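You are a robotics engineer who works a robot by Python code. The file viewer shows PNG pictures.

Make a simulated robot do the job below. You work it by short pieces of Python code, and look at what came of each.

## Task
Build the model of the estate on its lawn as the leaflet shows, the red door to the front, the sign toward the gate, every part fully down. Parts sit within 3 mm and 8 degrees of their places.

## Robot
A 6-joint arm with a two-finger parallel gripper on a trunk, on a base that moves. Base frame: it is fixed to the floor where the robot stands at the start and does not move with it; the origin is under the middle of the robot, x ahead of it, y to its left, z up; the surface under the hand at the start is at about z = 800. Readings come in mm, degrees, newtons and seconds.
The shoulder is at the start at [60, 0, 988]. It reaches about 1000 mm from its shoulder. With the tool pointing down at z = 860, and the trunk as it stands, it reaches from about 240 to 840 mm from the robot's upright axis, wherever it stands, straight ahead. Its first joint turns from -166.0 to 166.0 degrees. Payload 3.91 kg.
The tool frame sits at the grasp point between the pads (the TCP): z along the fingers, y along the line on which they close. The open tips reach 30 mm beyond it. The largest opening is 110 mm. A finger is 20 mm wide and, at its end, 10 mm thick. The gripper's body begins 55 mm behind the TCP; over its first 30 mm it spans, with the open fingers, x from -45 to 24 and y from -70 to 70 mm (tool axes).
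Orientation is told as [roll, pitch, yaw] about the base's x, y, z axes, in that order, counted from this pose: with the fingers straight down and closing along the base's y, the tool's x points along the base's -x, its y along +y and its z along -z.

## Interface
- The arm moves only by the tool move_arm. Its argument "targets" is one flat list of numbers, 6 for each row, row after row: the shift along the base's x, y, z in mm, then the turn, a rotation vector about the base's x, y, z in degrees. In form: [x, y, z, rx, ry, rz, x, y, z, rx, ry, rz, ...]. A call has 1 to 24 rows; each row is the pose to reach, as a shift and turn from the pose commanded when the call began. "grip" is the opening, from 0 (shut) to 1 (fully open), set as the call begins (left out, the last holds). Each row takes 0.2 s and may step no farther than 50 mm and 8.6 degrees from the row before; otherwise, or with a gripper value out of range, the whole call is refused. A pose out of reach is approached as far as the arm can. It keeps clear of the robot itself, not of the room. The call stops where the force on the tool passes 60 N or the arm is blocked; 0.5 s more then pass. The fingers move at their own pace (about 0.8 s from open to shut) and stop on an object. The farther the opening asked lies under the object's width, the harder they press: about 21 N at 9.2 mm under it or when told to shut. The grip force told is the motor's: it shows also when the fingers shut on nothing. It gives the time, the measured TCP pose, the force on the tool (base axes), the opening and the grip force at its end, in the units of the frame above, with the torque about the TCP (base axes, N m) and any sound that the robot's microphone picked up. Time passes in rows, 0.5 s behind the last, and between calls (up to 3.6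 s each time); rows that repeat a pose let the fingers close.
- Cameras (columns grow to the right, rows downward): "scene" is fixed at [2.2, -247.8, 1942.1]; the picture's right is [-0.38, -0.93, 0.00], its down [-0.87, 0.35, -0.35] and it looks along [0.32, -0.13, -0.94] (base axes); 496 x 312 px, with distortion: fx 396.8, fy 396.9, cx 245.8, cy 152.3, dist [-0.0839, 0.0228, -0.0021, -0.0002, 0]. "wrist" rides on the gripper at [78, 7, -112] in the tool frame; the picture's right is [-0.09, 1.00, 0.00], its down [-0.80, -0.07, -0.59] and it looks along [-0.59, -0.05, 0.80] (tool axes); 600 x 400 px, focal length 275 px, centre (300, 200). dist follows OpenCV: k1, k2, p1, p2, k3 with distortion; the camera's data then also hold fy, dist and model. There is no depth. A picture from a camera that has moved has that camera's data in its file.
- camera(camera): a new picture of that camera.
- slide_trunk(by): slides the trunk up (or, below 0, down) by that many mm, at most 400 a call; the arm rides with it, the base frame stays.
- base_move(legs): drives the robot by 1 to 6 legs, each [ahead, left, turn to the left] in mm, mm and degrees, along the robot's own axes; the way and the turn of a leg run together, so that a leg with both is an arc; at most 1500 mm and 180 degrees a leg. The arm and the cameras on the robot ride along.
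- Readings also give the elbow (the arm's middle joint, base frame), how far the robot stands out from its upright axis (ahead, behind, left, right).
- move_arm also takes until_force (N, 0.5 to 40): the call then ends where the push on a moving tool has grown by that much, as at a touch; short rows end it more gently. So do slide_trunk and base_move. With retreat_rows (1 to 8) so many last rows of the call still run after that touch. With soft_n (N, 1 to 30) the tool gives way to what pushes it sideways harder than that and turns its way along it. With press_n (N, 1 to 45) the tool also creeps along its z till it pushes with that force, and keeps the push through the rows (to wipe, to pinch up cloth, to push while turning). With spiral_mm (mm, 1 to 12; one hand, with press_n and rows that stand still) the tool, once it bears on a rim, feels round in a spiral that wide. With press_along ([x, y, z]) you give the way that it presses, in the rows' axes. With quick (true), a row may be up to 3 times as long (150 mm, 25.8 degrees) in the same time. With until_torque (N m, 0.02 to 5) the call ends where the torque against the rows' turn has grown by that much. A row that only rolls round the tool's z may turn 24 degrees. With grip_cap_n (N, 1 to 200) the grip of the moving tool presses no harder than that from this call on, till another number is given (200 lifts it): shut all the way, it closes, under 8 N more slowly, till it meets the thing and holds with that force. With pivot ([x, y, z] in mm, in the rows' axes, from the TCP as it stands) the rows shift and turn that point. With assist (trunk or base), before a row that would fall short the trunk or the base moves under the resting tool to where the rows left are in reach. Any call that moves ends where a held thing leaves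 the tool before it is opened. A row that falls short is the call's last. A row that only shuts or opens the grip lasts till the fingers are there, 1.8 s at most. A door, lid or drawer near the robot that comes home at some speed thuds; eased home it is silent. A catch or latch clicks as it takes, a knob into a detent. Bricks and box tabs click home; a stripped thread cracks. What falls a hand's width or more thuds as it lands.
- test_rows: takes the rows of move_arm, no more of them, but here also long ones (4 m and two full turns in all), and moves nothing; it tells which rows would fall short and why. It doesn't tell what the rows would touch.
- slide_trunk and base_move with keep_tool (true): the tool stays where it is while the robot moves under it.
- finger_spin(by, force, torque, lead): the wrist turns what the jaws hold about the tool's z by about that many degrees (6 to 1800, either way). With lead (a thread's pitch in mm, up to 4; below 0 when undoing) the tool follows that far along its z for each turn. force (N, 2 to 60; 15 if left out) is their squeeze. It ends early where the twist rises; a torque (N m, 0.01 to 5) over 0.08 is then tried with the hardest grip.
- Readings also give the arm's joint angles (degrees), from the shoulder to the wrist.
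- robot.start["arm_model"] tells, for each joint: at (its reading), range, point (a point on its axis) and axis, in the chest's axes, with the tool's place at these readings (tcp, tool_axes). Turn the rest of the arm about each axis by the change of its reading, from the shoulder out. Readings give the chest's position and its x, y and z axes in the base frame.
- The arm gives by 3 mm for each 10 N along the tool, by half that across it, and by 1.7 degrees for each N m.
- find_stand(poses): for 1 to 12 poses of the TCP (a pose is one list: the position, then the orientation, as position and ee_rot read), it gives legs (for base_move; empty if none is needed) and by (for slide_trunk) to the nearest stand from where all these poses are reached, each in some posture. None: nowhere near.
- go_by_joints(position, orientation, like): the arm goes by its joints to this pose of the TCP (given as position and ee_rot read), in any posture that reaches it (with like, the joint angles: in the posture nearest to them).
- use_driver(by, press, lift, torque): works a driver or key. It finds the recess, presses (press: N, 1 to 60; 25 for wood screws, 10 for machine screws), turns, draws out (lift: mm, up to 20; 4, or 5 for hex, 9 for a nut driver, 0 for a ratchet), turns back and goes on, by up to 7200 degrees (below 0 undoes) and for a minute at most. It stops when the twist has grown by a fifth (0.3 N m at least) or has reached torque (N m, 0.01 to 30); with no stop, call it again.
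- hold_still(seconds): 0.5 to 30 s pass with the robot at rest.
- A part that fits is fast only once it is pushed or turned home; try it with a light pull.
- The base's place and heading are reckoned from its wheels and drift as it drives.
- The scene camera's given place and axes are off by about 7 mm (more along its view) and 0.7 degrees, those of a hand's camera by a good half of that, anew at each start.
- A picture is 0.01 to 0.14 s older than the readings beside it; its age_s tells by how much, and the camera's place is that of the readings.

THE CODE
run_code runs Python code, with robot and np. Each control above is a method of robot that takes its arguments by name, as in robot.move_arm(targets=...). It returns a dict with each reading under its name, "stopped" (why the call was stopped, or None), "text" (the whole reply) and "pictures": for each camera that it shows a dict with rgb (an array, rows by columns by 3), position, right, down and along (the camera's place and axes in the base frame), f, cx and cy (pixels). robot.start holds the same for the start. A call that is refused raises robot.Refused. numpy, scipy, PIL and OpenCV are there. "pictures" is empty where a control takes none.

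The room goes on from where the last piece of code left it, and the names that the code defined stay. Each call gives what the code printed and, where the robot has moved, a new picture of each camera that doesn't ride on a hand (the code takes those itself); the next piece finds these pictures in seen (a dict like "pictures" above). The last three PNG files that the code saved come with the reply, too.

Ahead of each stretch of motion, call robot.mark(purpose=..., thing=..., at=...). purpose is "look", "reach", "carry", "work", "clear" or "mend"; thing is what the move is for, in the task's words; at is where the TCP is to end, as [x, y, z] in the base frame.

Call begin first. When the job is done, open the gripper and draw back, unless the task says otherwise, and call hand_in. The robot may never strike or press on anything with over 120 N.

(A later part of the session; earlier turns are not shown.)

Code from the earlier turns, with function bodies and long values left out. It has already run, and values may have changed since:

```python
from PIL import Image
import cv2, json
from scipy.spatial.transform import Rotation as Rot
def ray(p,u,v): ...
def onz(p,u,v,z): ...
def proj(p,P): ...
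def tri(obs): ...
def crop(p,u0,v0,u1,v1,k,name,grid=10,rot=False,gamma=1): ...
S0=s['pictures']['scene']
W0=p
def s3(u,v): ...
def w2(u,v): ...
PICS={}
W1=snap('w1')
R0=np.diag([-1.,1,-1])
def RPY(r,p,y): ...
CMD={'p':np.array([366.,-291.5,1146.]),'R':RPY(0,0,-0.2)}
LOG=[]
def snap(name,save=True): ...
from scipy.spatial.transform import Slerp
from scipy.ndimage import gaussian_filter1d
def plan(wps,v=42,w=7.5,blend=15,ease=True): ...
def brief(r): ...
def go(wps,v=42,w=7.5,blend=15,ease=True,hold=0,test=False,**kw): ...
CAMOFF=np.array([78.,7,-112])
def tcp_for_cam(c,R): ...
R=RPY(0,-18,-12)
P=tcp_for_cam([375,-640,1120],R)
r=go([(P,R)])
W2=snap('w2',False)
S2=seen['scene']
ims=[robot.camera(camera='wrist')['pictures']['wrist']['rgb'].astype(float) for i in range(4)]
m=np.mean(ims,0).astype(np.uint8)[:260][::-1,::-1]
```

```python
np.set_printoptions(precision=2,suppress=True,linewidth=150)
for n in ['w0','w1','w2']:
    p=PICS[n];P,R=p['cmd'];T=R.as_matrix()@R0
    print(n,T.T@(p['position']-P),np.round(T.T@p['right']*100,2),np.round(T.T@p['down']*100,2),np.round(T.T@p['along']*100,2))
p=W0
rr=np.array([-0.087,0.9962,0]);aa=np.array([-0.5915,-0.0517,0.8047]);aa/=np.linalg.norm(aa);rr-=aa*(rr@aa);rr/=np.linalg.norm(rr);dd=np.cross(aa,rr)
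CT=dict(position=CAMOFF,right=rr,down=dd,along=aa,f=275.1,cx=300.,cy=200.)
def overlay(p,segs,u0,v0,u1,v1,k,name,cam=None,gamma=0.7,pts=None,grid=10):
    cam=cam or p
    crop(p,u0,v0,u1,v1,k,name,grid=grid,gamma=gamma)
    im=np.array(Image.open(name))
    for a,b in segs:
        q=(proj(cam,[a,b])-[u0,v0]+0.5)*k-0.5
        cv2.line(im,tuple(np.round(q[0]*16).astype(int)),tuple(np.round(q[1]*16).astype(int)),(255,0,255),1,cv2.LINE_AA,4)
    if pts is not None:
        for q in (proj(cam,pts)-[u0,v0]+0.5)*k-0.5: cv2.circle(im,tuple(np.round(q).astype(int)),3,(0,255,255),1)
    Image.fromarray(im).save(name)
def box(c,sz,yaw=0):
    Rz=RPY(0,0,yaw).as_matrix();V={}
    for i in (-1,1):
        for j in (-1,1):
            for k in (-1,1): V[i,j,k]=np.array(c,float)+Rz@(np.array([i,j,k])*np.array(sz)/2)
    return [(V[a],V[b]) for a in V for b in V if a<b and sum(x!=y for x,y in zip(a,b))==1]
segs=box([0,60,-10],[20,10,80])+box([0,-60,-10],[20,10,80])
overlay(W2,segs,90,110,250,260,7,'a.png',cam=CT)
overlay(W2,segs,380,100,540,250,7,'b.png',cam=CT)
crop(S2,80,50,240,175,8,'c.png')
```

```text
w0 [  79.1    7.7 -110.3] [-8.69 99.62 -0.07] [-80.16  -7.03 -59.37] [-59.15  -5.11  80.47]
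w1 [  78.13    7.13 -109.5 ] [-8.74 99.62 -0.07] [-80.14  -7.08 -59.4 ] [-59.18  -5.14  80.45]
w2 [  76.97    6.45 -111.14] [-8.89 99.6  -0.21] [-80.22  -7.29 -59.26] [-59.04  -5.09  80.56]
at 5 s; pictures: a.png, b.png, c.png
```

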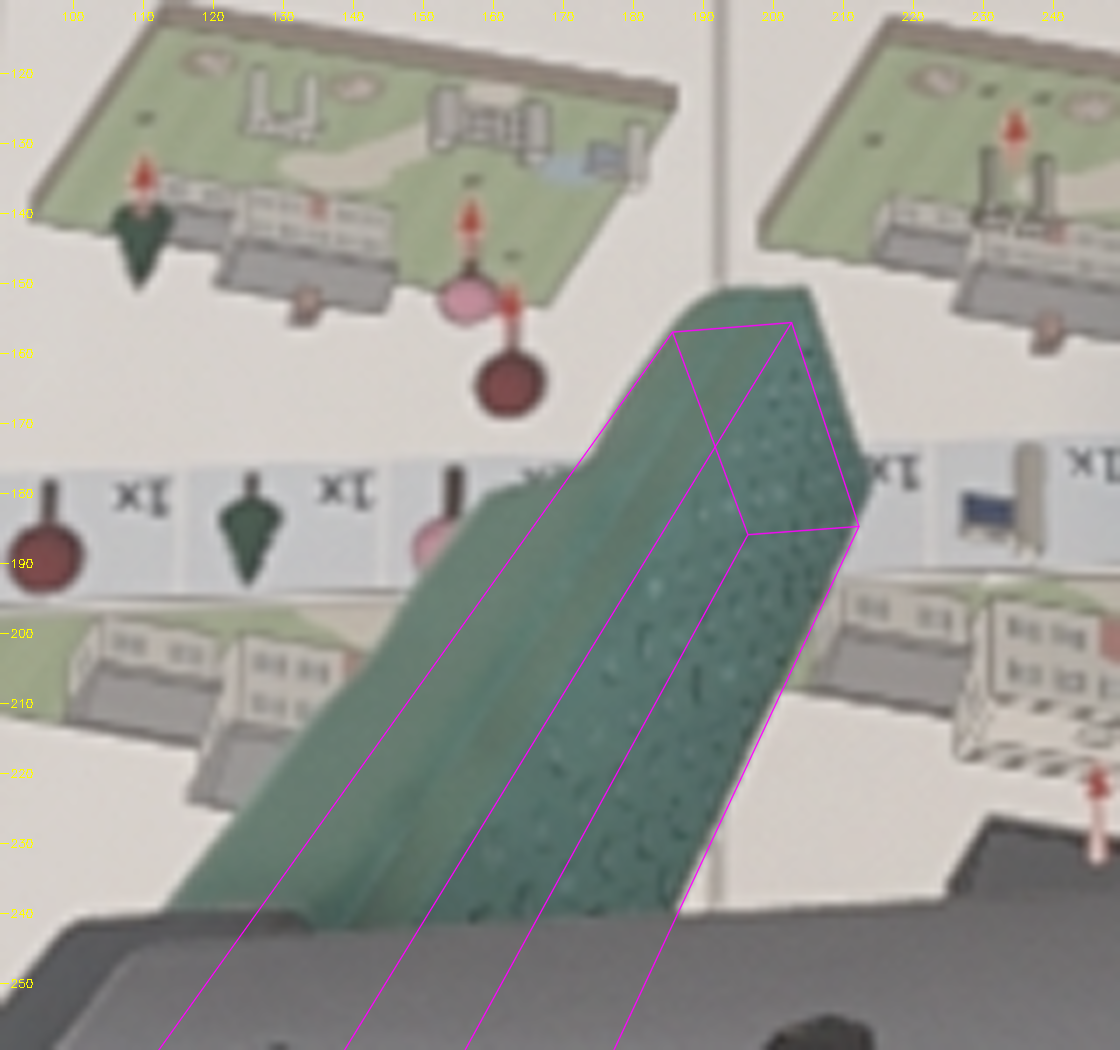

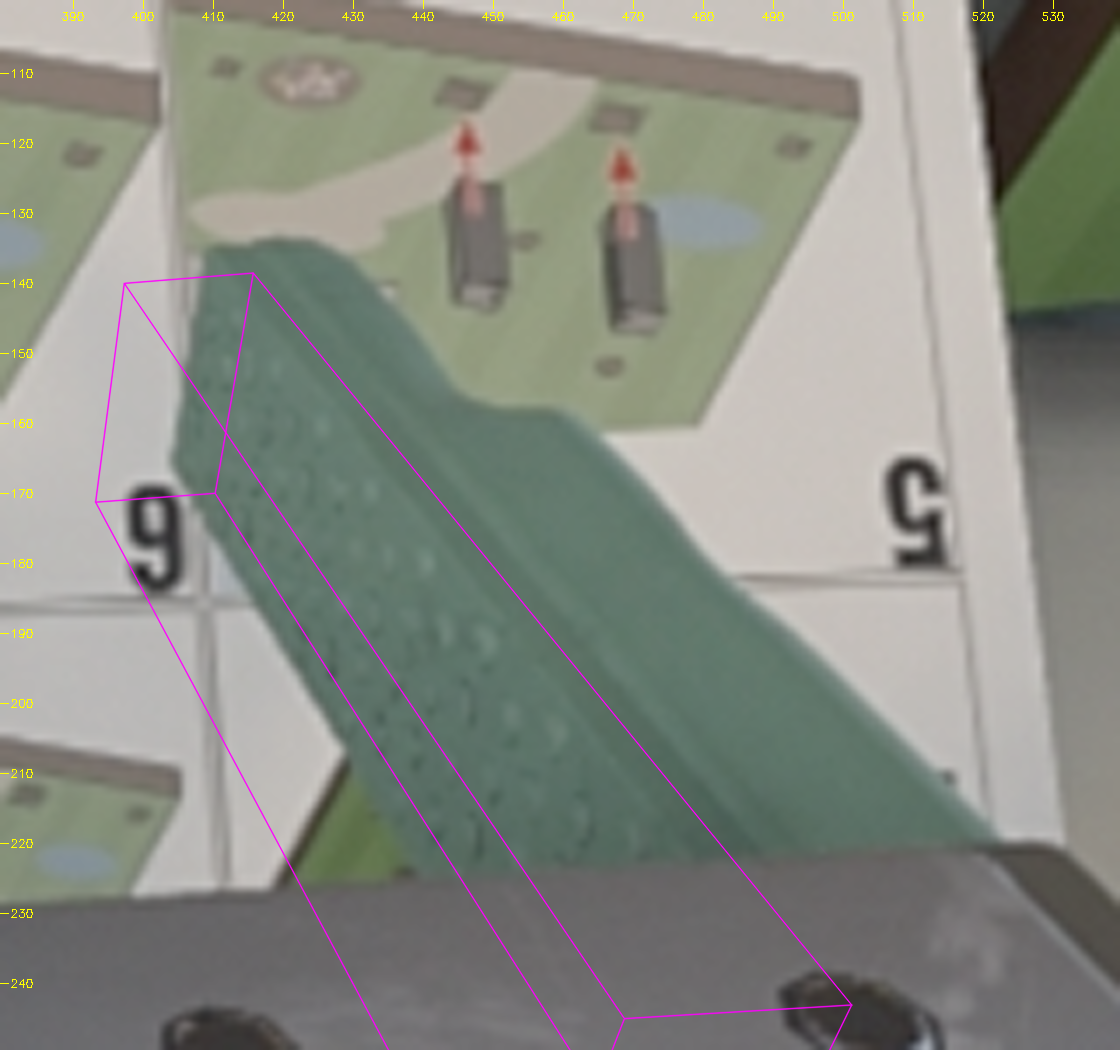

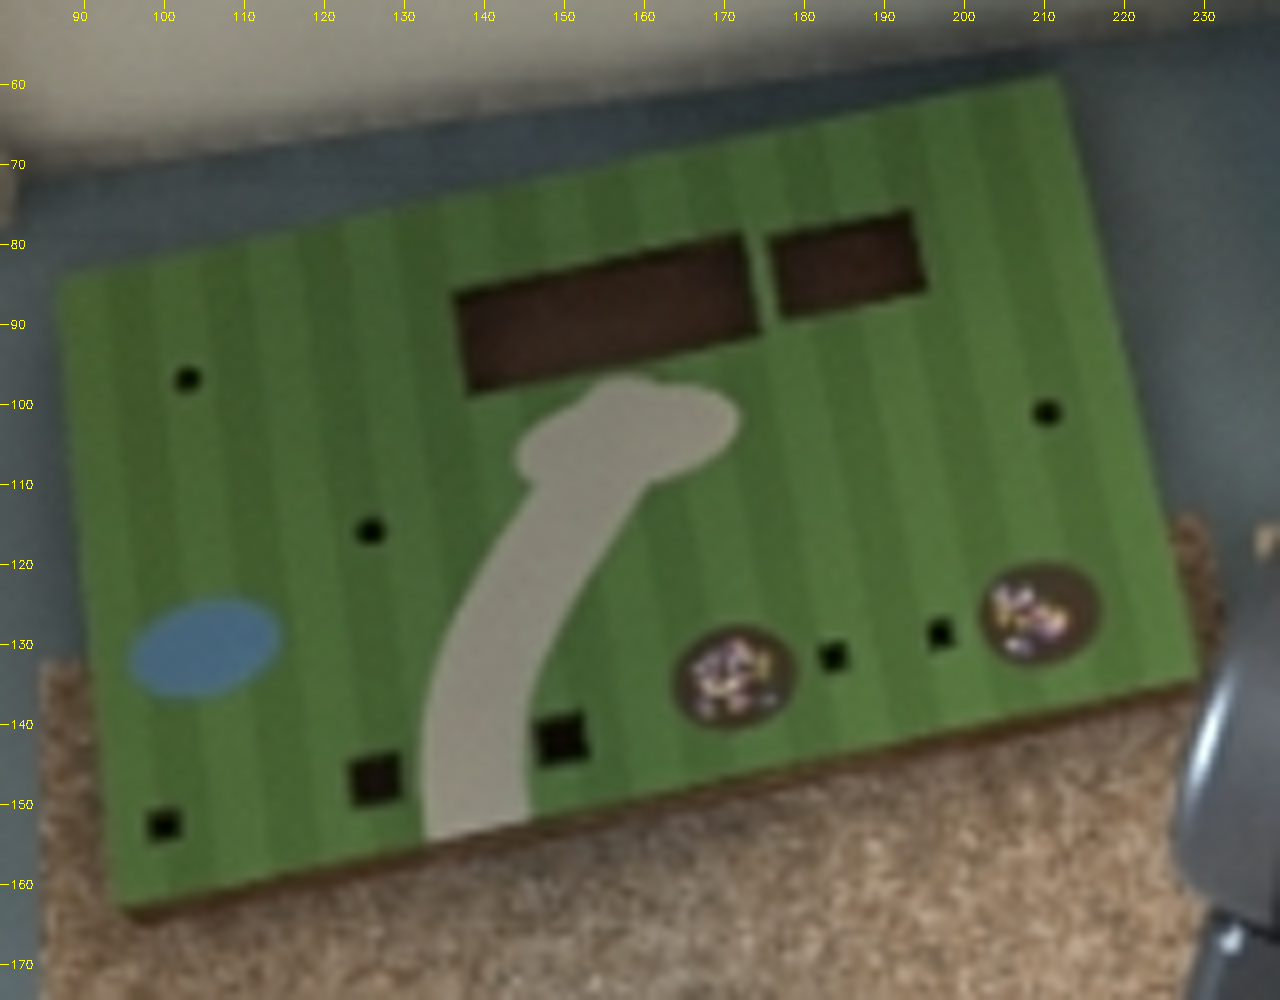

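```python
robot.mark(purpose='reach',thing='the wing of the house',at=[333,-670,860])
r=go([([275,-655,1020],(0,0,-22))])
W3=snap('w3',False)
Image.fromarray(W3['rgb'][:260]).resize((1800,780),Image.LANCZOS).save('a.png')
```

```text
t 7.7 pos [273.5, -654.5, 1021.5] rot [0.1, 0.3, -21.9] F [-0.3, -0.3, 0.0] T [-0.01, -0.06, 0.03] gap 110.0 gf 0.2 stopped None
   > joints allow a turn about the tool's z of: [200.0, -130.0]
   cmd [ 275. -655. 1020.] [  0.   0. -22.] q [56.8, 34.8, 0.0, 70.3, 0.0, 75.2, -34.9] trunk [-403.0, 137.0]
at 8 s; pictures: scene, a.png
```

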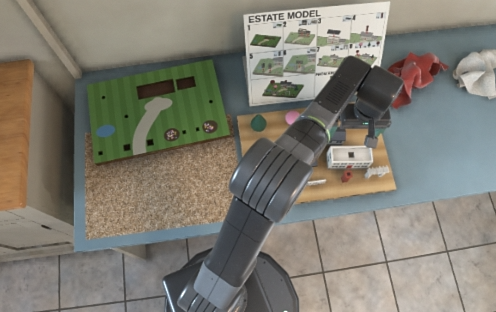

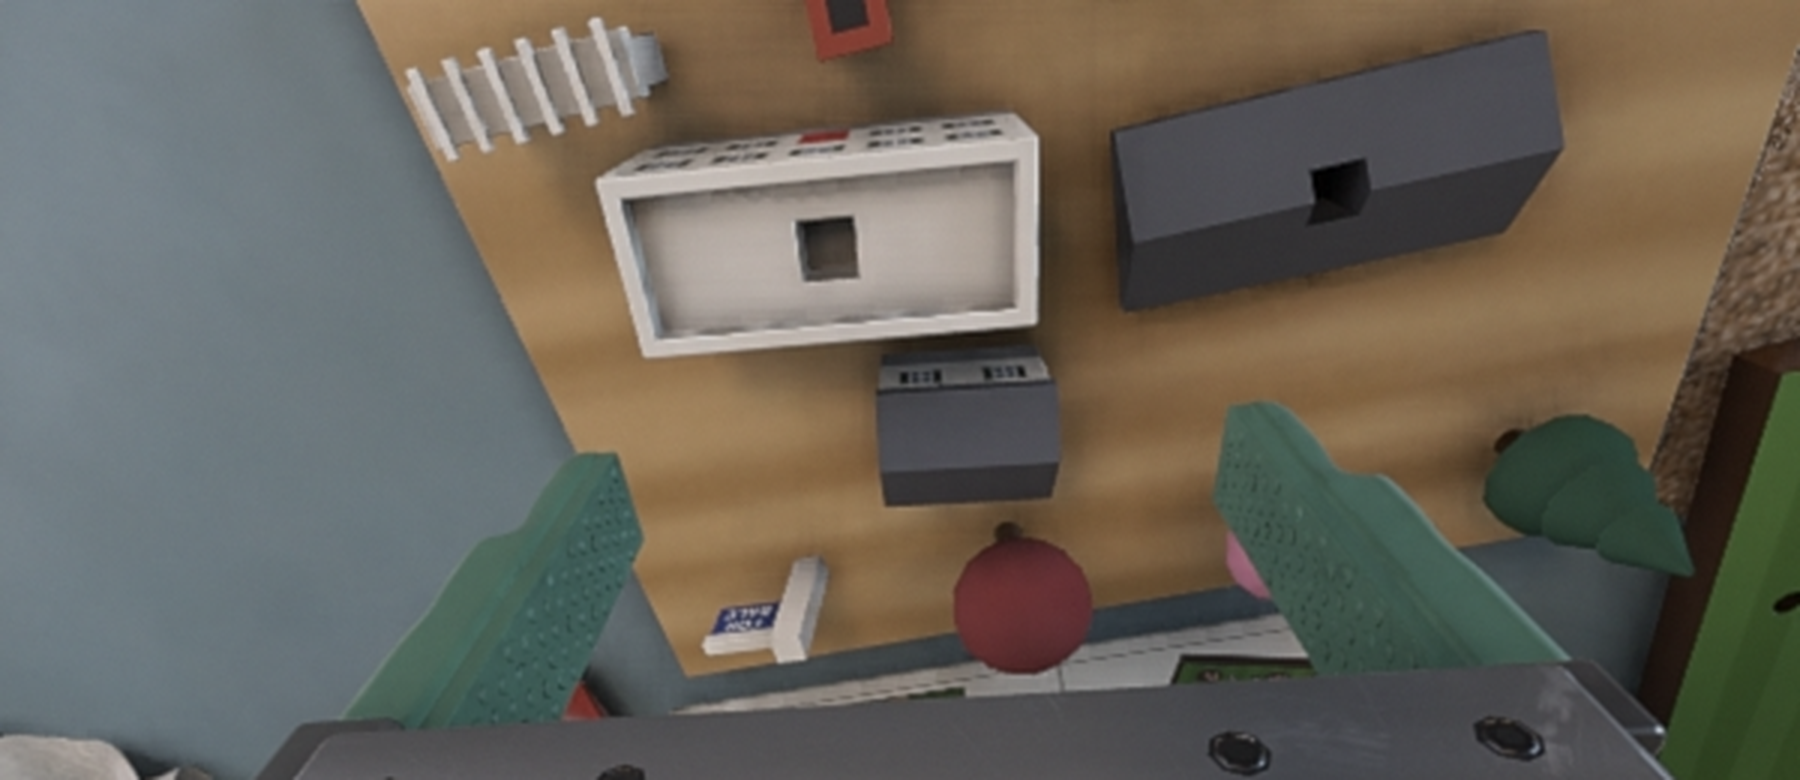

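```python
crop(W3,190,25,370,180,7,'a.png',gamma=0.7)
crop(W3,360,0,540,115,7,'b.png',gamma=0.7)
crop(W1,0,0,190,125,7,'c.png',gamma=0.6)
```

```text
at 8 s; pictures: a.png, b.png, c.png
```

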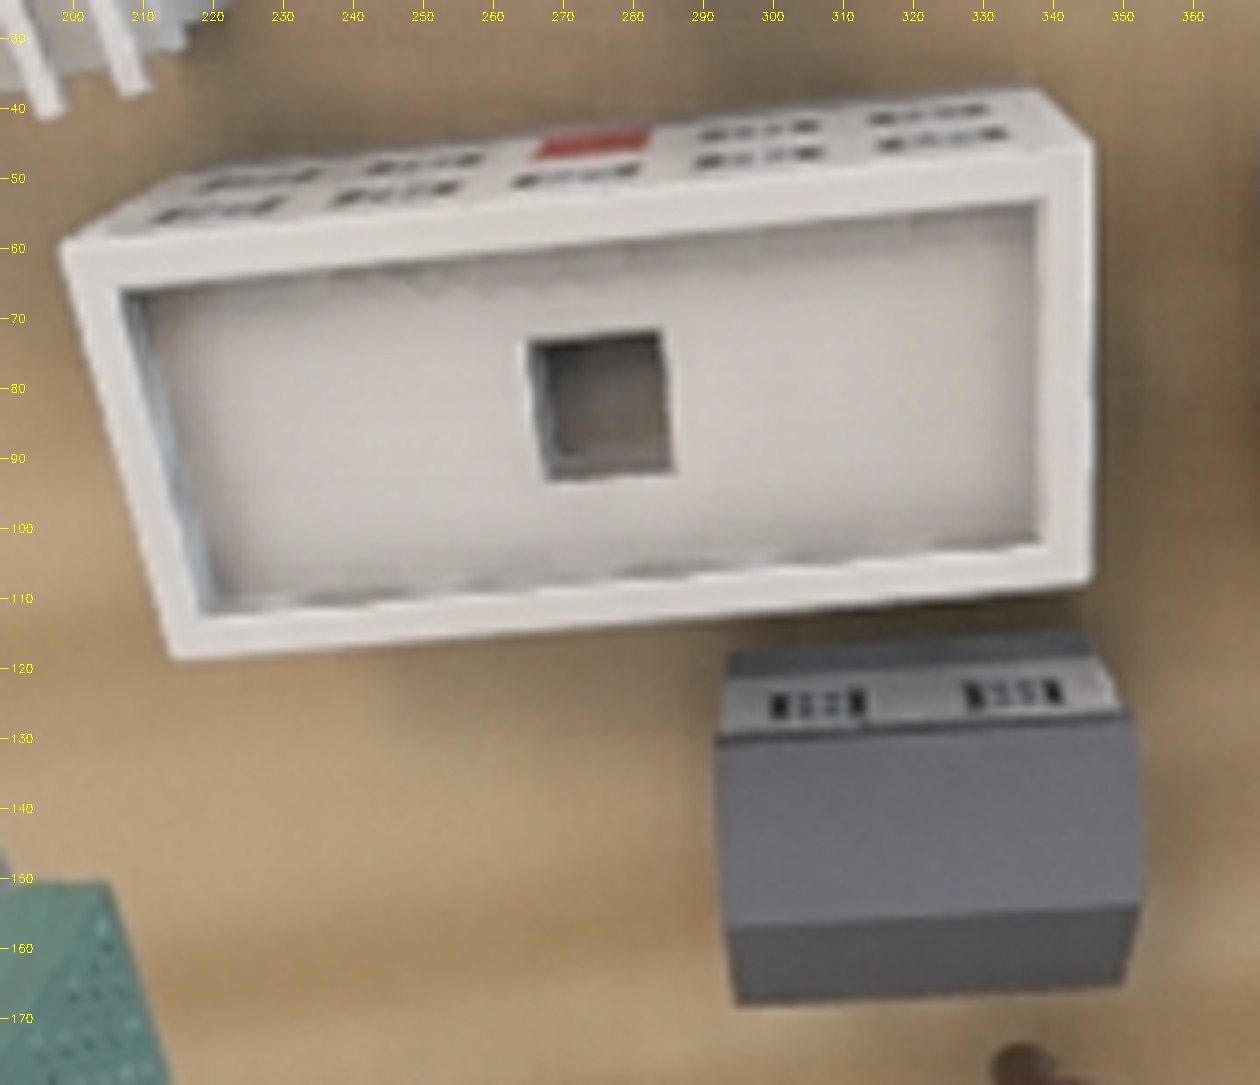

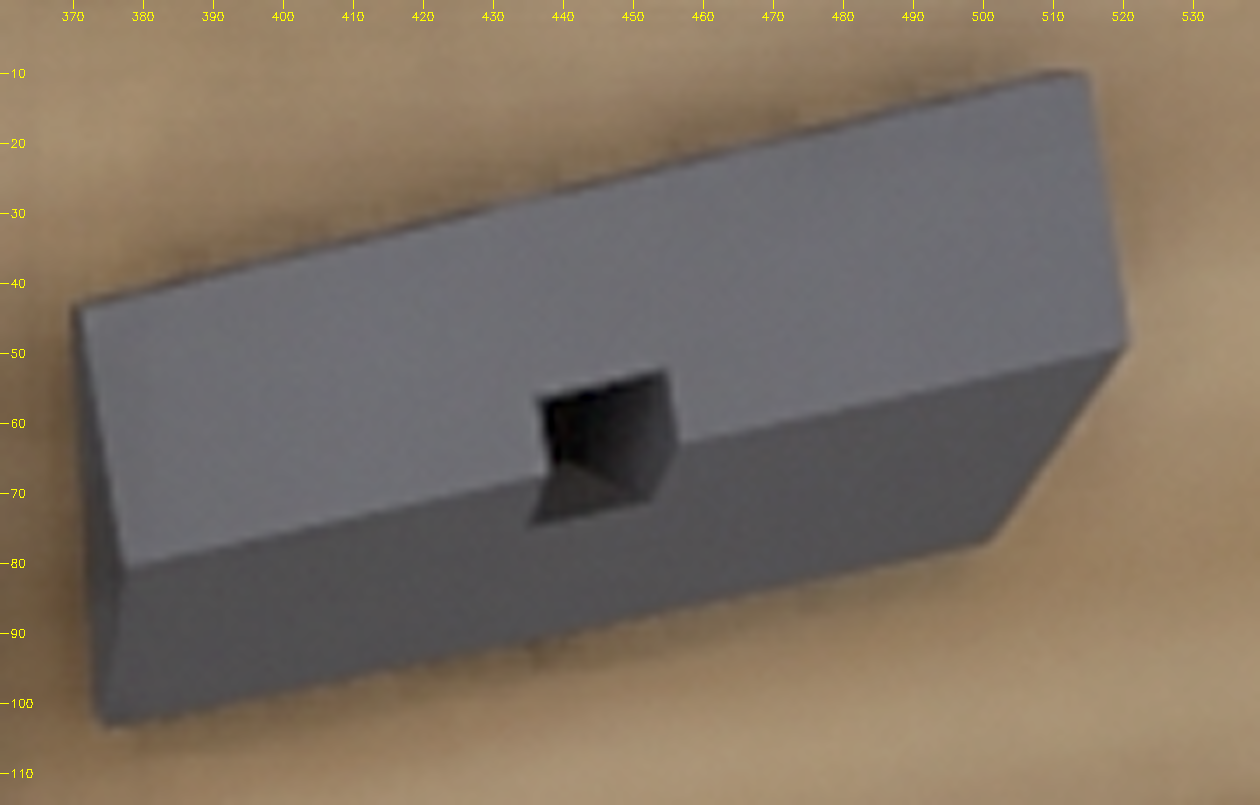

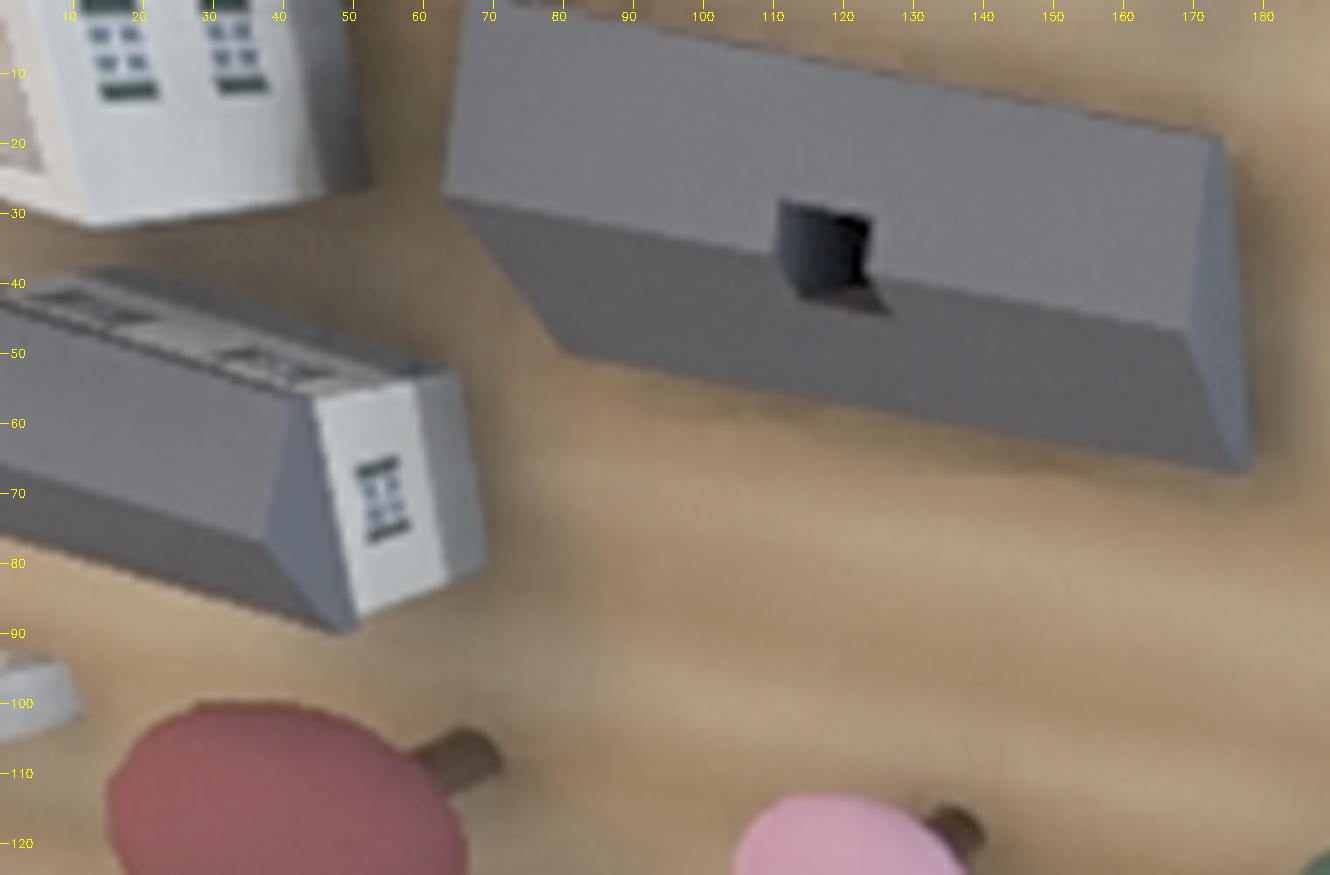

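```python
from scipy.optimize import least_squares
from scipy.ndimage import map_coordinates, gaussian_filter
V={};PRI={}
def addv(n,val,sig):
    V[n]=np.atleast_1d(np.array(val,float)); PRI[n]=(V[n].copy(),np.broadcast_to(np.array(sig,float),V[n].shape).copy())
addv('he',np.zeros(6),[4,4,4,.5,.5,.5]); addv('wf',[0,0],[0.3,0.001]); addv('sc',np.zeros(6),[8,8,12,.8,.8,.8])
PICS['S0']=S0;PICS['S2']=S2
CTM=np.stack([rr,dd,aa],1)
def rv(v): return cv2.Rodrigues(np.radians(np.array(v,float)))[0]
def regpic(n,sig=(.6,.6,.6,.1,.1,.1)):
    p=PICS[n];P,R=p['cmd']
    M=np.stack([p['right'],p['down'],p['along']],1)
    Rc=Rot.from_matrix(M@CTM.T@R0)
    Pc=p['position']-Rc.as_matrix()@R0@CAMOFF
    Ps=[Pc];Rs=[Rc];l=p.get('last')
    if l is not None: Ps.append(l['pos']);Rs.append(RPY(*l['rot']))
    if l is None or not l['stopped']: Ps+=[P,P];Rs+=[R]
    p['P']=np.mean(Ps,0);p['T']=Rot.concatenate(Rs).mean().as_matrix()@R0
    addv('d_'+n,np.zeros(6),sig)
def toolpose(n,V=V):
    p=PICS[n];d=V['d_'+n]; return p['P']+d[:3],rv(d[3:])@p['T']
def cam(n,V=V):
    if n[0]=='S':
        d=V['sc'];M=rv(d[3:])@np.stack([S0['right'],S0['down'],S0['along']],1)
        return dict(position=S0['position']+d[:3],right=M[:,0],down=M[:,1],along=M[:,2],f=S0['f'],fy=S0['fy'],cx=S0['cx']-.5,cy=S0['cy']-.5,dist=S0['dist'])
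    h=V['he'];M=rv(h[3:])@CTM;c=CAMOFF+h[:3]
    if n!='tool':
        P,T=toolpose(n,V);M=T@M;c=P+T@c
    return dict(position=c,right=M[:,0],down=M[:,1],along=M[:,2],f=275.1+V['wf'][0],cx=299.5,cy=199.5,dist=np.array([V['wf'][1],0,0,0,0]))
def loc(pose,q):
    c,s_=np.cos(np.radians(pose[3])),np.sin(np.radians(pose[3]))
    return np.array([pose[0]+c*q[0]-s_*q[1],pose[1]+s_*q[0]+c*q[1],pose[2]+q[2]])
SG=dict(FL=(-1,1),FR=(-1,-1),BL=(1,1),BR=(1,-1),L=(0,1),R=(0,-1),C=(0,0),F=(-1,0),B=(1,0))
def pt(name,V=V):
    # name: 'pose.rect.corner'; rect = [depth,length,z] or [depth,length,z,ox,oy]
    if name in V: return V[name]
    a,b,c=name.split('.');r_=V[b];i,j=SG[c]
    q=np.array([i*r_[0]/2,j*r_[1]/2,r_[2]])
    if len(r_)>3:q[:2]+=r_[3:5]
    po=V[a]
    if len(po)==3: po=[po[0],po[1],V['tray'][2],po[2]]
    if len(po)==6: return po[:3]+rv(po[3:]*[1,1,0])@rv([0,0,po[5]])@q
    return loc(po,q)
OBS={};EDG={}
def ob(pic,name,u,v,sig=0.5): OBS[pic,name]=(np.array([u,v]),sig)
def obc(pic,u0,v0,k,d,sig=0.5,pre=''):
    for n,(x,y) in d.items(): ob(pic,pre+n,u0+(x+.5)/k-.5,v0+(y+.5)/k-.5,sig)
def deps(pic,*names):
    d={'sc'} if pic[0]=='S' else {'he','wf','d_'+pic}
    for n in names:
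        if n in V:d.add(n)
        else:
            a,b,c=n.split('.');d|={a,b}
            if len(V[a])==3:d.add('tray')
    return d
def res1(key,VV,cams):
    if key[0] not in cams: cams[key[0]]=cam(key[0],VV)
    c=cams[key[0]]
    if len(key)==2:
        uv,sg=OBS[key];return (proj(c,pt(key[1],VV))[0]-uv)/sg
    uv,sg,tt=EDG[key];A,B=pt(key[1],VV),pt(key[2],VV)
    q=proj(c,[A+(B-A)*tt[0],A+(B-A)*tt[1]]);d=q[1]-q[0];nn=np.array([-d[1],d[0]])/np.linalg.norm(d)
    return (uv-q[0])@nn/sg
COV={}
def solve(free=None,it=8,show=1.0):
    names=[n for n in V if free is None or n in free];off={};N=0
    for n in names: off[n]=N;N+=len(V[n])
    keys=[k for k in list(OBS)+list(EDG) if deps(*k)&set(names)];D={k:deps(*k) for k in keys}
    for _ in range(it):
        cams={};r0={k:res1(k,V,cams) for k in keys};ro={};M=0
        for k in keys: ro[k]=M;M+=len(r0[k])
        J=np.zeros((M,N));rvec=np.concatenate([r0[k] for k in keys])
        for n in names:
            ks=[k for k in keys if n in D[k]]
            for i in range(len(V[n])):
                if PRI[n][1][i]<1e-5: continue
                VV=dict(V);VV[n]=V[n].copy();e=1e-4;VV[n][i]+=e
                cc={} if (n in('he','wf','sc') or n.startswith('d_')) else cams
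                for k in ks: J[ro[k]:ro[k]+len(r0[k]),off[n]+i]=(res1(k,VV,cc)-r0[k])/e
        w=1/np.sqrt(1+(rvec/2)**2) if _>1 else np.ones(M)
        pw=np.concatenate([1/PRI[n][1]**2 for n in names]);pr=np.concatenate([V[n]-PRI[n][0] for n in names])
        H=J.T@(J*w[:,None])+np.diag(pw);dx=-np.linalg.solve(H,J.T@(w*rvec)+pw*pr)
        for n in names: V[n]=V[n]+dx[off[n]:off[n]+len(V[n])]
        if np.abs(dx).max()<0.005 and _>2:break
    C=np.sqrt(np.diag(np.linalg.inv(H)))
    for n in names: COV[n]=C[off[n]:off[n]+len(V[n])]
    cams={}
    print('rms',np.sqrt(np.mean(rvec**2)))
    for k in keys:
        e=res1(k,V,cams)*(OBS[k][1] if len(k)==2 else EDG[k][1])
        if np.abs(e).max()>show: print('  ',k,e)
def pv(*ns):
    for n in ns: print(n,V[n],'+-',COV.get(n))
regpic('w0',(3,3,1,.1,.1,.3))
for n in ['w1','w2','w3']: regpic(n)
addv('tray',[316,-602,808,-14.3],[20,20,10,3]);addv('tr',[300,440,0],[10,10,1e-6])
addv('house',[250,-680,-22],[30,30,10]);addv('hT',[46,120,60],10);addv('hB',[46,120,0],[5,5,1e-6])
addv('wing',[333,-670,-22],[30,30,10]);addv('wR',[0,60,55],[1e-6,10,10]);addv('wE',[44,60,38],10);addv('wB',[40,58,0],[5,5,1e-6])
addv('roof',[307,-527,-14],[30,30,10]);addv('rR',[0,124,35],[1e-6,10,10]);addv('rE',[54,124,10],10);addv('rH',[16,16,28],10)
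obc('w3',190,25,7,{'house.hT.FR':(58,242),'house.hT.FL':(1094,141),'house.hT.BL':(1092,579),'house.hT.BR':(171,660),
 'wing.wR.R':(726,926),'wing.wR.L':(1143,903),'wing.wE.FR':(714,746),'wing.wE.FL':(1135,719),'wing.wE.BR':(736,1006),'wing.wE.BL':(1124,985),'wing.wB.FR':(728,652),'wing.wB.FL':(1086,629)})
obc('w3',360,0,7,{'rR.R':(127,568),'rR.L':(1130,344),'rE.FR':(80,307),'rE.FL':(1086,70),'rE.BL':(991,541),'rE.BR':(105,728),'rH.FR':(534,397),'rH.FL':(666,368),'rH.BL':(651,499),'rH.BR':(528,525)},pre='roof.')
obc('w1',0,0,7,{'rR.R':(443,193),'rR.L':(1183,332),'rE.FL':(1212,137),'rE.BL':(1240,472),'rE.BR':(563,352),'rH.FR':(779,197),'rH.FL':(874,216),'rH.BL':(892,317),'rH.BR':(799,298)},pre='roof.')
obc('w1',0,0,7,{'house.hT.BL':(92,228),'house.hB.BL':(372,188),'wing.wR.L':(263,541),'wing.wE.FL':(300,398),'wing.wE.BL':(342,635),'wing.wB.FL':(458,372),'wing.wB.BL':(488,563)})
obc('S0',232,95,8,{'house.hT.BL':(787,407),'house.hT.BR':(1116,407),'house.hT.FR':(1130,537),'house.hT.FL':(800,540),'roof.rE.FL':(343,610),'roof.rE.FR':(684,570),'roof.rE.BR':(655,424),'roof.rE.BL':(322,465),'tray.tr.BL':(40,168),'tray.tr.BR':(1125,40),'tray.tr.FR':(1317,755),'tray.tr.FL':(140,912)})
obc('w3',0,0,3,{'tray.tr.BR':(688,676)},.8);obc('w1',0,0,2,{'tray.tr.BL':(476,320)},.8);obc('w0',0,0,2,{'tray.tr.BL':(277,306),'roof.rR.L':(63,71),'roof.rE.BL':(106,115)},.8)
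addv('lawn',[630,-195,820,-9],[20,20,10,3]);addv('la',[280,420,0],[10,10,1e-6])
obc('S2',80,50,8,{'la.BL':(55,278),'la.BR':(1058,72),'la.FR':(1202,674),'la.FL':(112,909),'sH.BL':(451,292),'sH.BR':(743,231),'sH.FR':(762,335),'sH.FL':(467,398),'sW.BL':(765,236),'sW.BR':(911,207),'sW.FR':(928,291),'sW.FL':(781,323)},pre='lawn.')
def blob(pic,u,v,rad):
    g=PICS[pic]['rgb'][:,:,1].astype(float)
    for _ in range(3):
        yy,xx=np.mgrid[:g.shape[0],:g.shape[1]];d=np.maximum(abs(xx-u),abs(yy-v))
        bg=np.percentile(g[(d>rad-1)&(d<rad+1)],30);lo=g[d<rad].min()
        w=np.clip((bg*0.92-g)/(bg*.92-lo)*1.3,0,1)*(d<rad);u,v=(w*xx).sum()/w.sum(),(w*yy).sum()/w.sum()
    return u,v
HS=dict(sRed=(188,379,9),sPink=(370,531,9),sGreen=(1046,412,9),sSign=(164,825,12),sPL=(375,779,19),sPR=(561,739,19),sA1=(833,657,10),sA2=(940,634,10))
def tolawn(P): 
    q=RPY(0,0,-V['lawn'][3]).apply(np.array(P)-V['lawn'][:3]);return q
for n,(x,y,sz) in HS.items():
    u,v=blob('S2',80+x/8-.5,50+y/8-.5,sz/6+2);q=tolawn(onz(S0,u,v,820))
    addv(n,[sz,sz,0,q[0],q[1]],[3,3,1e-6,20,20]);ob('S2','lawn.%s.C'%n,u,v,.25)
addv('sH',[47,121,0,70,-10],[5,5,1e-6,20,20]);addv('sW',[40,60,0,70,-110],[5,5,1e-6,20,20])
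for pic,d in {'w0':dict(sSign=(773,316),sPink=(651,405),sPL=(680,309),sPR=(597,303),sA1=(471,305),sA2=(421,302)),'w1':dict(sSign=(966,326),sPink=(825,414),sA1=(671,317),sA2=(622,314),sGreen=(552,389))}.items():
    for n,a in d.items():
        u,v=blob(pic,*w2(*a),HS[n][2]*.3+2.5);ob(pic,'lawn.%s.C'%n,u,v,.25)
obc('w0',0,0,2,{'la.FR':(301,250),'la.FL':(805,284),'sW.FR':(416,434),'sW.FL':(477,438),'sH.FR':(485,434),'sH.FL':(602,442)},.7,pre='lawn.')
obc('w1',0,0,2,{'la.FR':(514,263),'la.FL':(1005,297),'sW.FR':(585,444),'sW.FL':(644,447),'sH.FR':(652,444),'sH.FL':(768,451)},.7,pre='lawn.')
solve()
pv(*V.keys())
```

```text
rms 0.4096222730372125
   ('w0', 'roof.rE.BL') [-1.05  0.3 ]
he [-1.2  -3.19  2.44  0.04  0.08 -0.36] +- [3.22 3.19 3.36 0.13 0.22 0.24]
wf [ 0.07 -0.  ] +- [0.3 0. ]
sc [-4.51  2.21  0.68  0.21 -0.31  0.09] +- [5.22 5.2  4.88 0.23 0.27 0.25]
d_w0 [ 0.43  2.02  0.53 -0.01 -0.    0.04] +- [1.29 1.41 0.75 0.09 0.09 0.12]
d_w1 [ 0.1  -0.14 -0.2   0.01 -0.02  0.02] +- [0.57 0.57 0.51 0.09 0.09 0.08]
d_w2 [0. 0. 0. 0. 0. 0.] +- [0.6 0.6 0.6 0.1 0.1 0.1]
d_w3 [-0.09  0.02 -0.04  0.01  0.02 -0.01] +- [0.59 0.59 0.57 0.1  0.1  0.09]
tray [ 314.08 -592.49  817.06  -14.5 ] +- [3.72 3.67 3.74 0.27]
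tr [298.3  438.07   0.  ] +- [1.89 2.17 0.  ]
house [ 248.52 -667.81  -21.7 ] +- [3.47 3.48 0.29]
hT [ 49.62 119.75  65.8 ] +- [0.46 0.77 1.01]
hB [ 49.17 117.68   0.  ] +- [1.54 1.83 0.  ]
wing [ 331.16 -659.19  -22.99] +- [3.74 3.69 0.38]
wR [ 0.   61.15 59.16] +- [0.   0.71 0.95]
wE [43.72 61.42 44.48] +- [0.54 0.57 0.85]
wB [39.13 58.9   0.  ] +- [0.76 0.75 0.  ]
roof [ 310.54 -522.45  -14.53] +- [3.55 3.45 0.26]
rR [  0.  127.3  34. ] +- [0.   0.73 1.05]
rE [ 57.78 128.12  12.94] +- [0.44 0.65 1.03]
rH [16.26 16.48 28.02] +- [0.35 0.37 0.99]
lawn [ 630.63 -188.37  825.66   -8.9 ] +- [4.8  4.4  3.95 0.26]
la [279.17 417.21   0.  ] +- [2.17 2.25 0.  ]
sRed [  9.     9.     0.    80.11 159.97] +- [3.   3.   0.   1.35 1.31]
sPink [ 9.    9.    0.   -4.66 95.26] +- [3.   3.   0.   0.91 0.78]
sGreen [   9.      9.      0.    -15.36 -174.52] +- [3.   3.   0.   1.02 1.06]
sSign [  12.     12.      0.   -109.36  187.95] +- [3.   3.   0.   1.1  1.11]
sPL [  19.     19.      0.   -109.72  105.9 ] +- [3.   3.   0.   1.1  0.84]
sPR [  19.     19.      0.   -109.61   33.96] +- [3.   3.   0.   1.07 0.68]
sA1 [ 10.    10.     0.   -99.81 -73.56] +- [3.   3.   0.   1.03 0.71]
sA2 [  10.     10.      0.    -99.72 -115.6 ] +- [3.   3.   0.   1.05 0.83]
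sH [ 48.76 120.32   0.    70.08  -9.64] +- [1.54 1.2  0.   1.14 0.77]
sW [  39.83   60.82    0.     70.02 -108.38] +- [1.55 1.09 0.   1.16 0.92]
at 8 s; pictures: none, as the robot has not moved
```

```python
def show(n,name='a.png'):
    Image.fromarray((255*(PICS[n]['rgb'][:260]/255.)**.8).astype(np.uint8)).resize((1800,780),Image.LANCZOS).save(name)
def shot(n,name='a.png'):
    p=snap(n,False)
    ims=[p['rgb'].astype(float)]+[robot.camera(camera='wrist')['pictures']['wrist']['rgb'].astype(float) for i in range(0)]
    regpic(n); show(n,name); return p
r=go([([331,-659,935],(0,0,-23))],grip=84/110)
shot('w4'); crop(PICS['w4'],170,0,400,225,5,'b.png',gamma=.7)
```

```text
t 9.1 pos [329.9, -659.2, 937.1] rot [0.0, 0.3, -22.8] F [-0.4, -0.2, 1.0] T [-0.01, -0.02, -0.01] gap 83.9 gf 0.0 stopped None
   > joints allow a turn about the tool's z of: [200.0, -140.0]
   cmd [ 331. -659.  935.] [  0.   0. -23.] q [52.3, 43.6, 0.0, 70.2, -0.1, 66.4, -29.6] trunk [-403.0, 137.0]
at 9 s; pictures: scene, a.png, b.png
```

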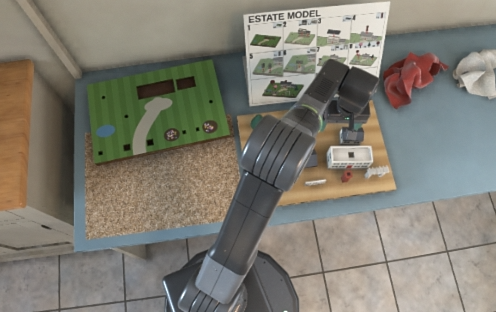

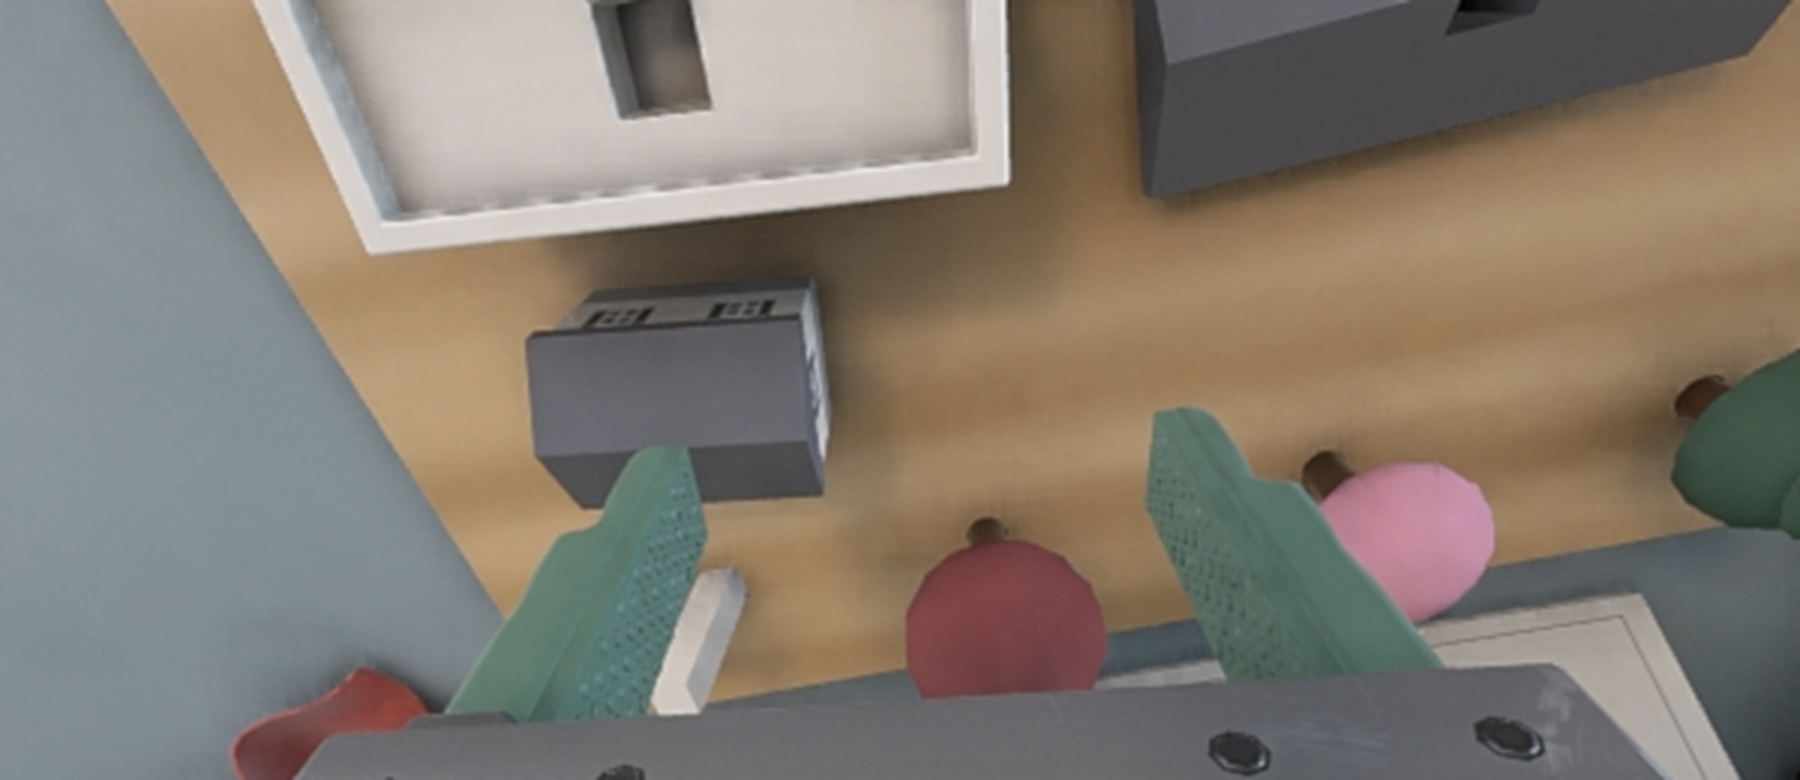

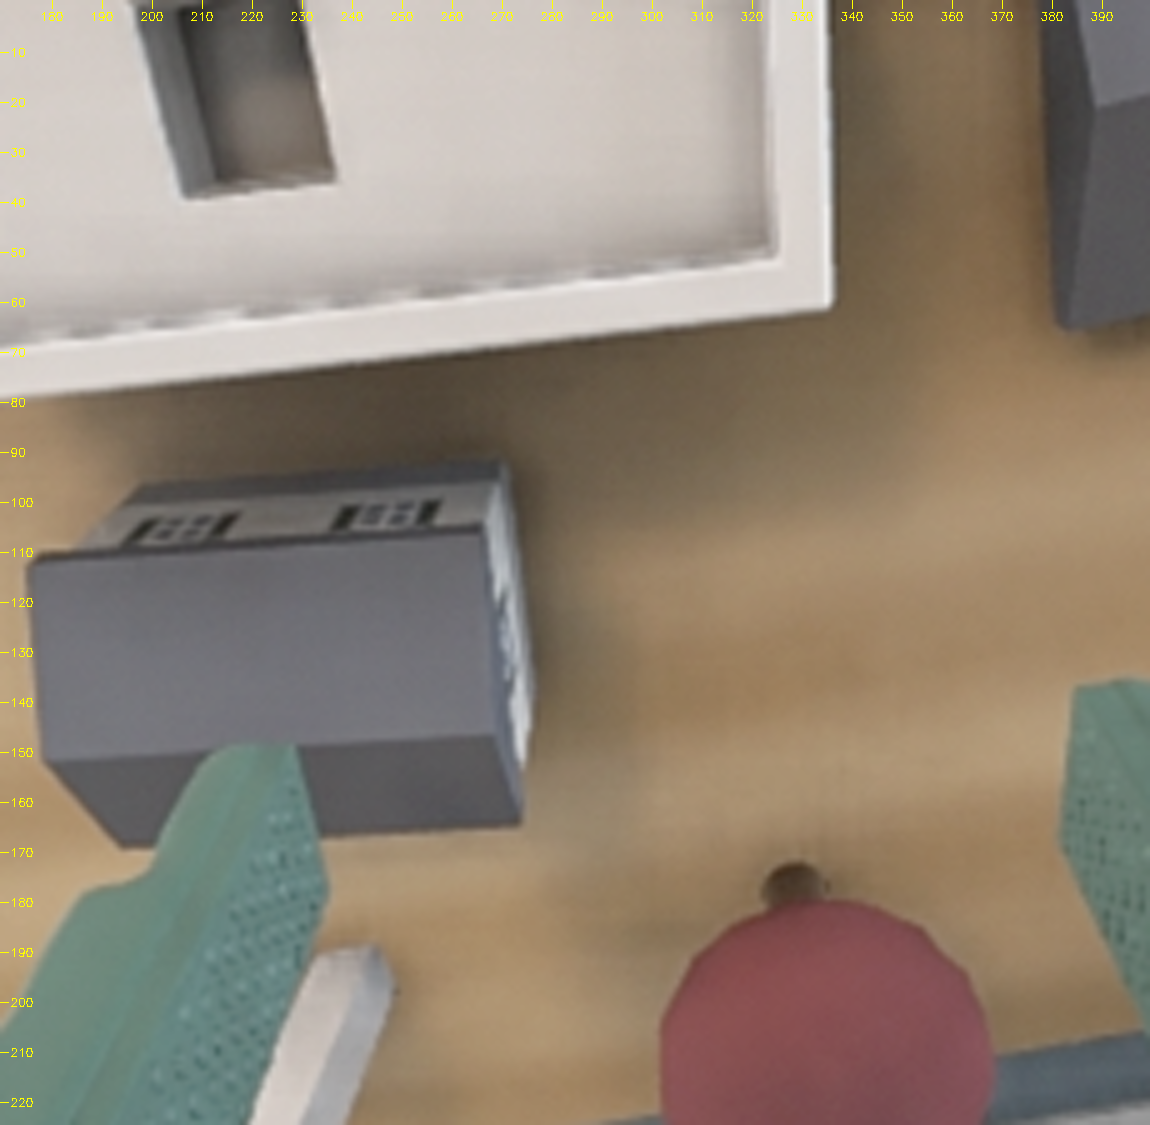

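```python
def rect(a,b): 
    c=['FL','FR','BR','BL'];return [(f'{a}.{b}.{c[i]}',f'{a}.{b}.{c[(i+1)%4]}') for i in range(4)]
def gable(a,E,Rr): return [(f'{a}.{E}.FL',f'{a}.{E}.FR'),(f'{a}.{E}.BL',f'{a}.{E}.BR'),(f'{a}.{Rr}.L',f'{a}.{Rr}.R')]+[(f'{a}.{E}.{i}{j}',f'{a}.{Rr}.{j}') for i in 'FB' for j in 'LR']
def ov(pic,named,u0=0,v0=0,u1=600,v1=260,k=3,name='a.png',extra=[],pts=None,gamma=.7,grid=None):
    overlay(PICS[pic],[(pt(a),pt(b)) for a,b in named]+extra,u0,v0,u1,v1,k,name,cam=cam(pic),pts=pts,gamma=gamma,grid=grid or (10 if k>4 else 20))
ov('w4',rect('house','hT')+gable('wing','wE','wR')+gable('roof','rE','rR')+[('tray.tr.BL','tray.tr.BR')])
crop(seen['scene'],232,60,420,215,6,'b.png')
c=cam('w4')
for x,y in [(43,762),(495,734)]: print(onz(c,170+x/5-.4,y/5-.4,V['tray'][2]+V['wR'][2]))
```

```text
[ 297.61 -737.5   876.22]
[ 322.32 -681.17  876.22]
at 9 s; pictures: a.png, b.png
```

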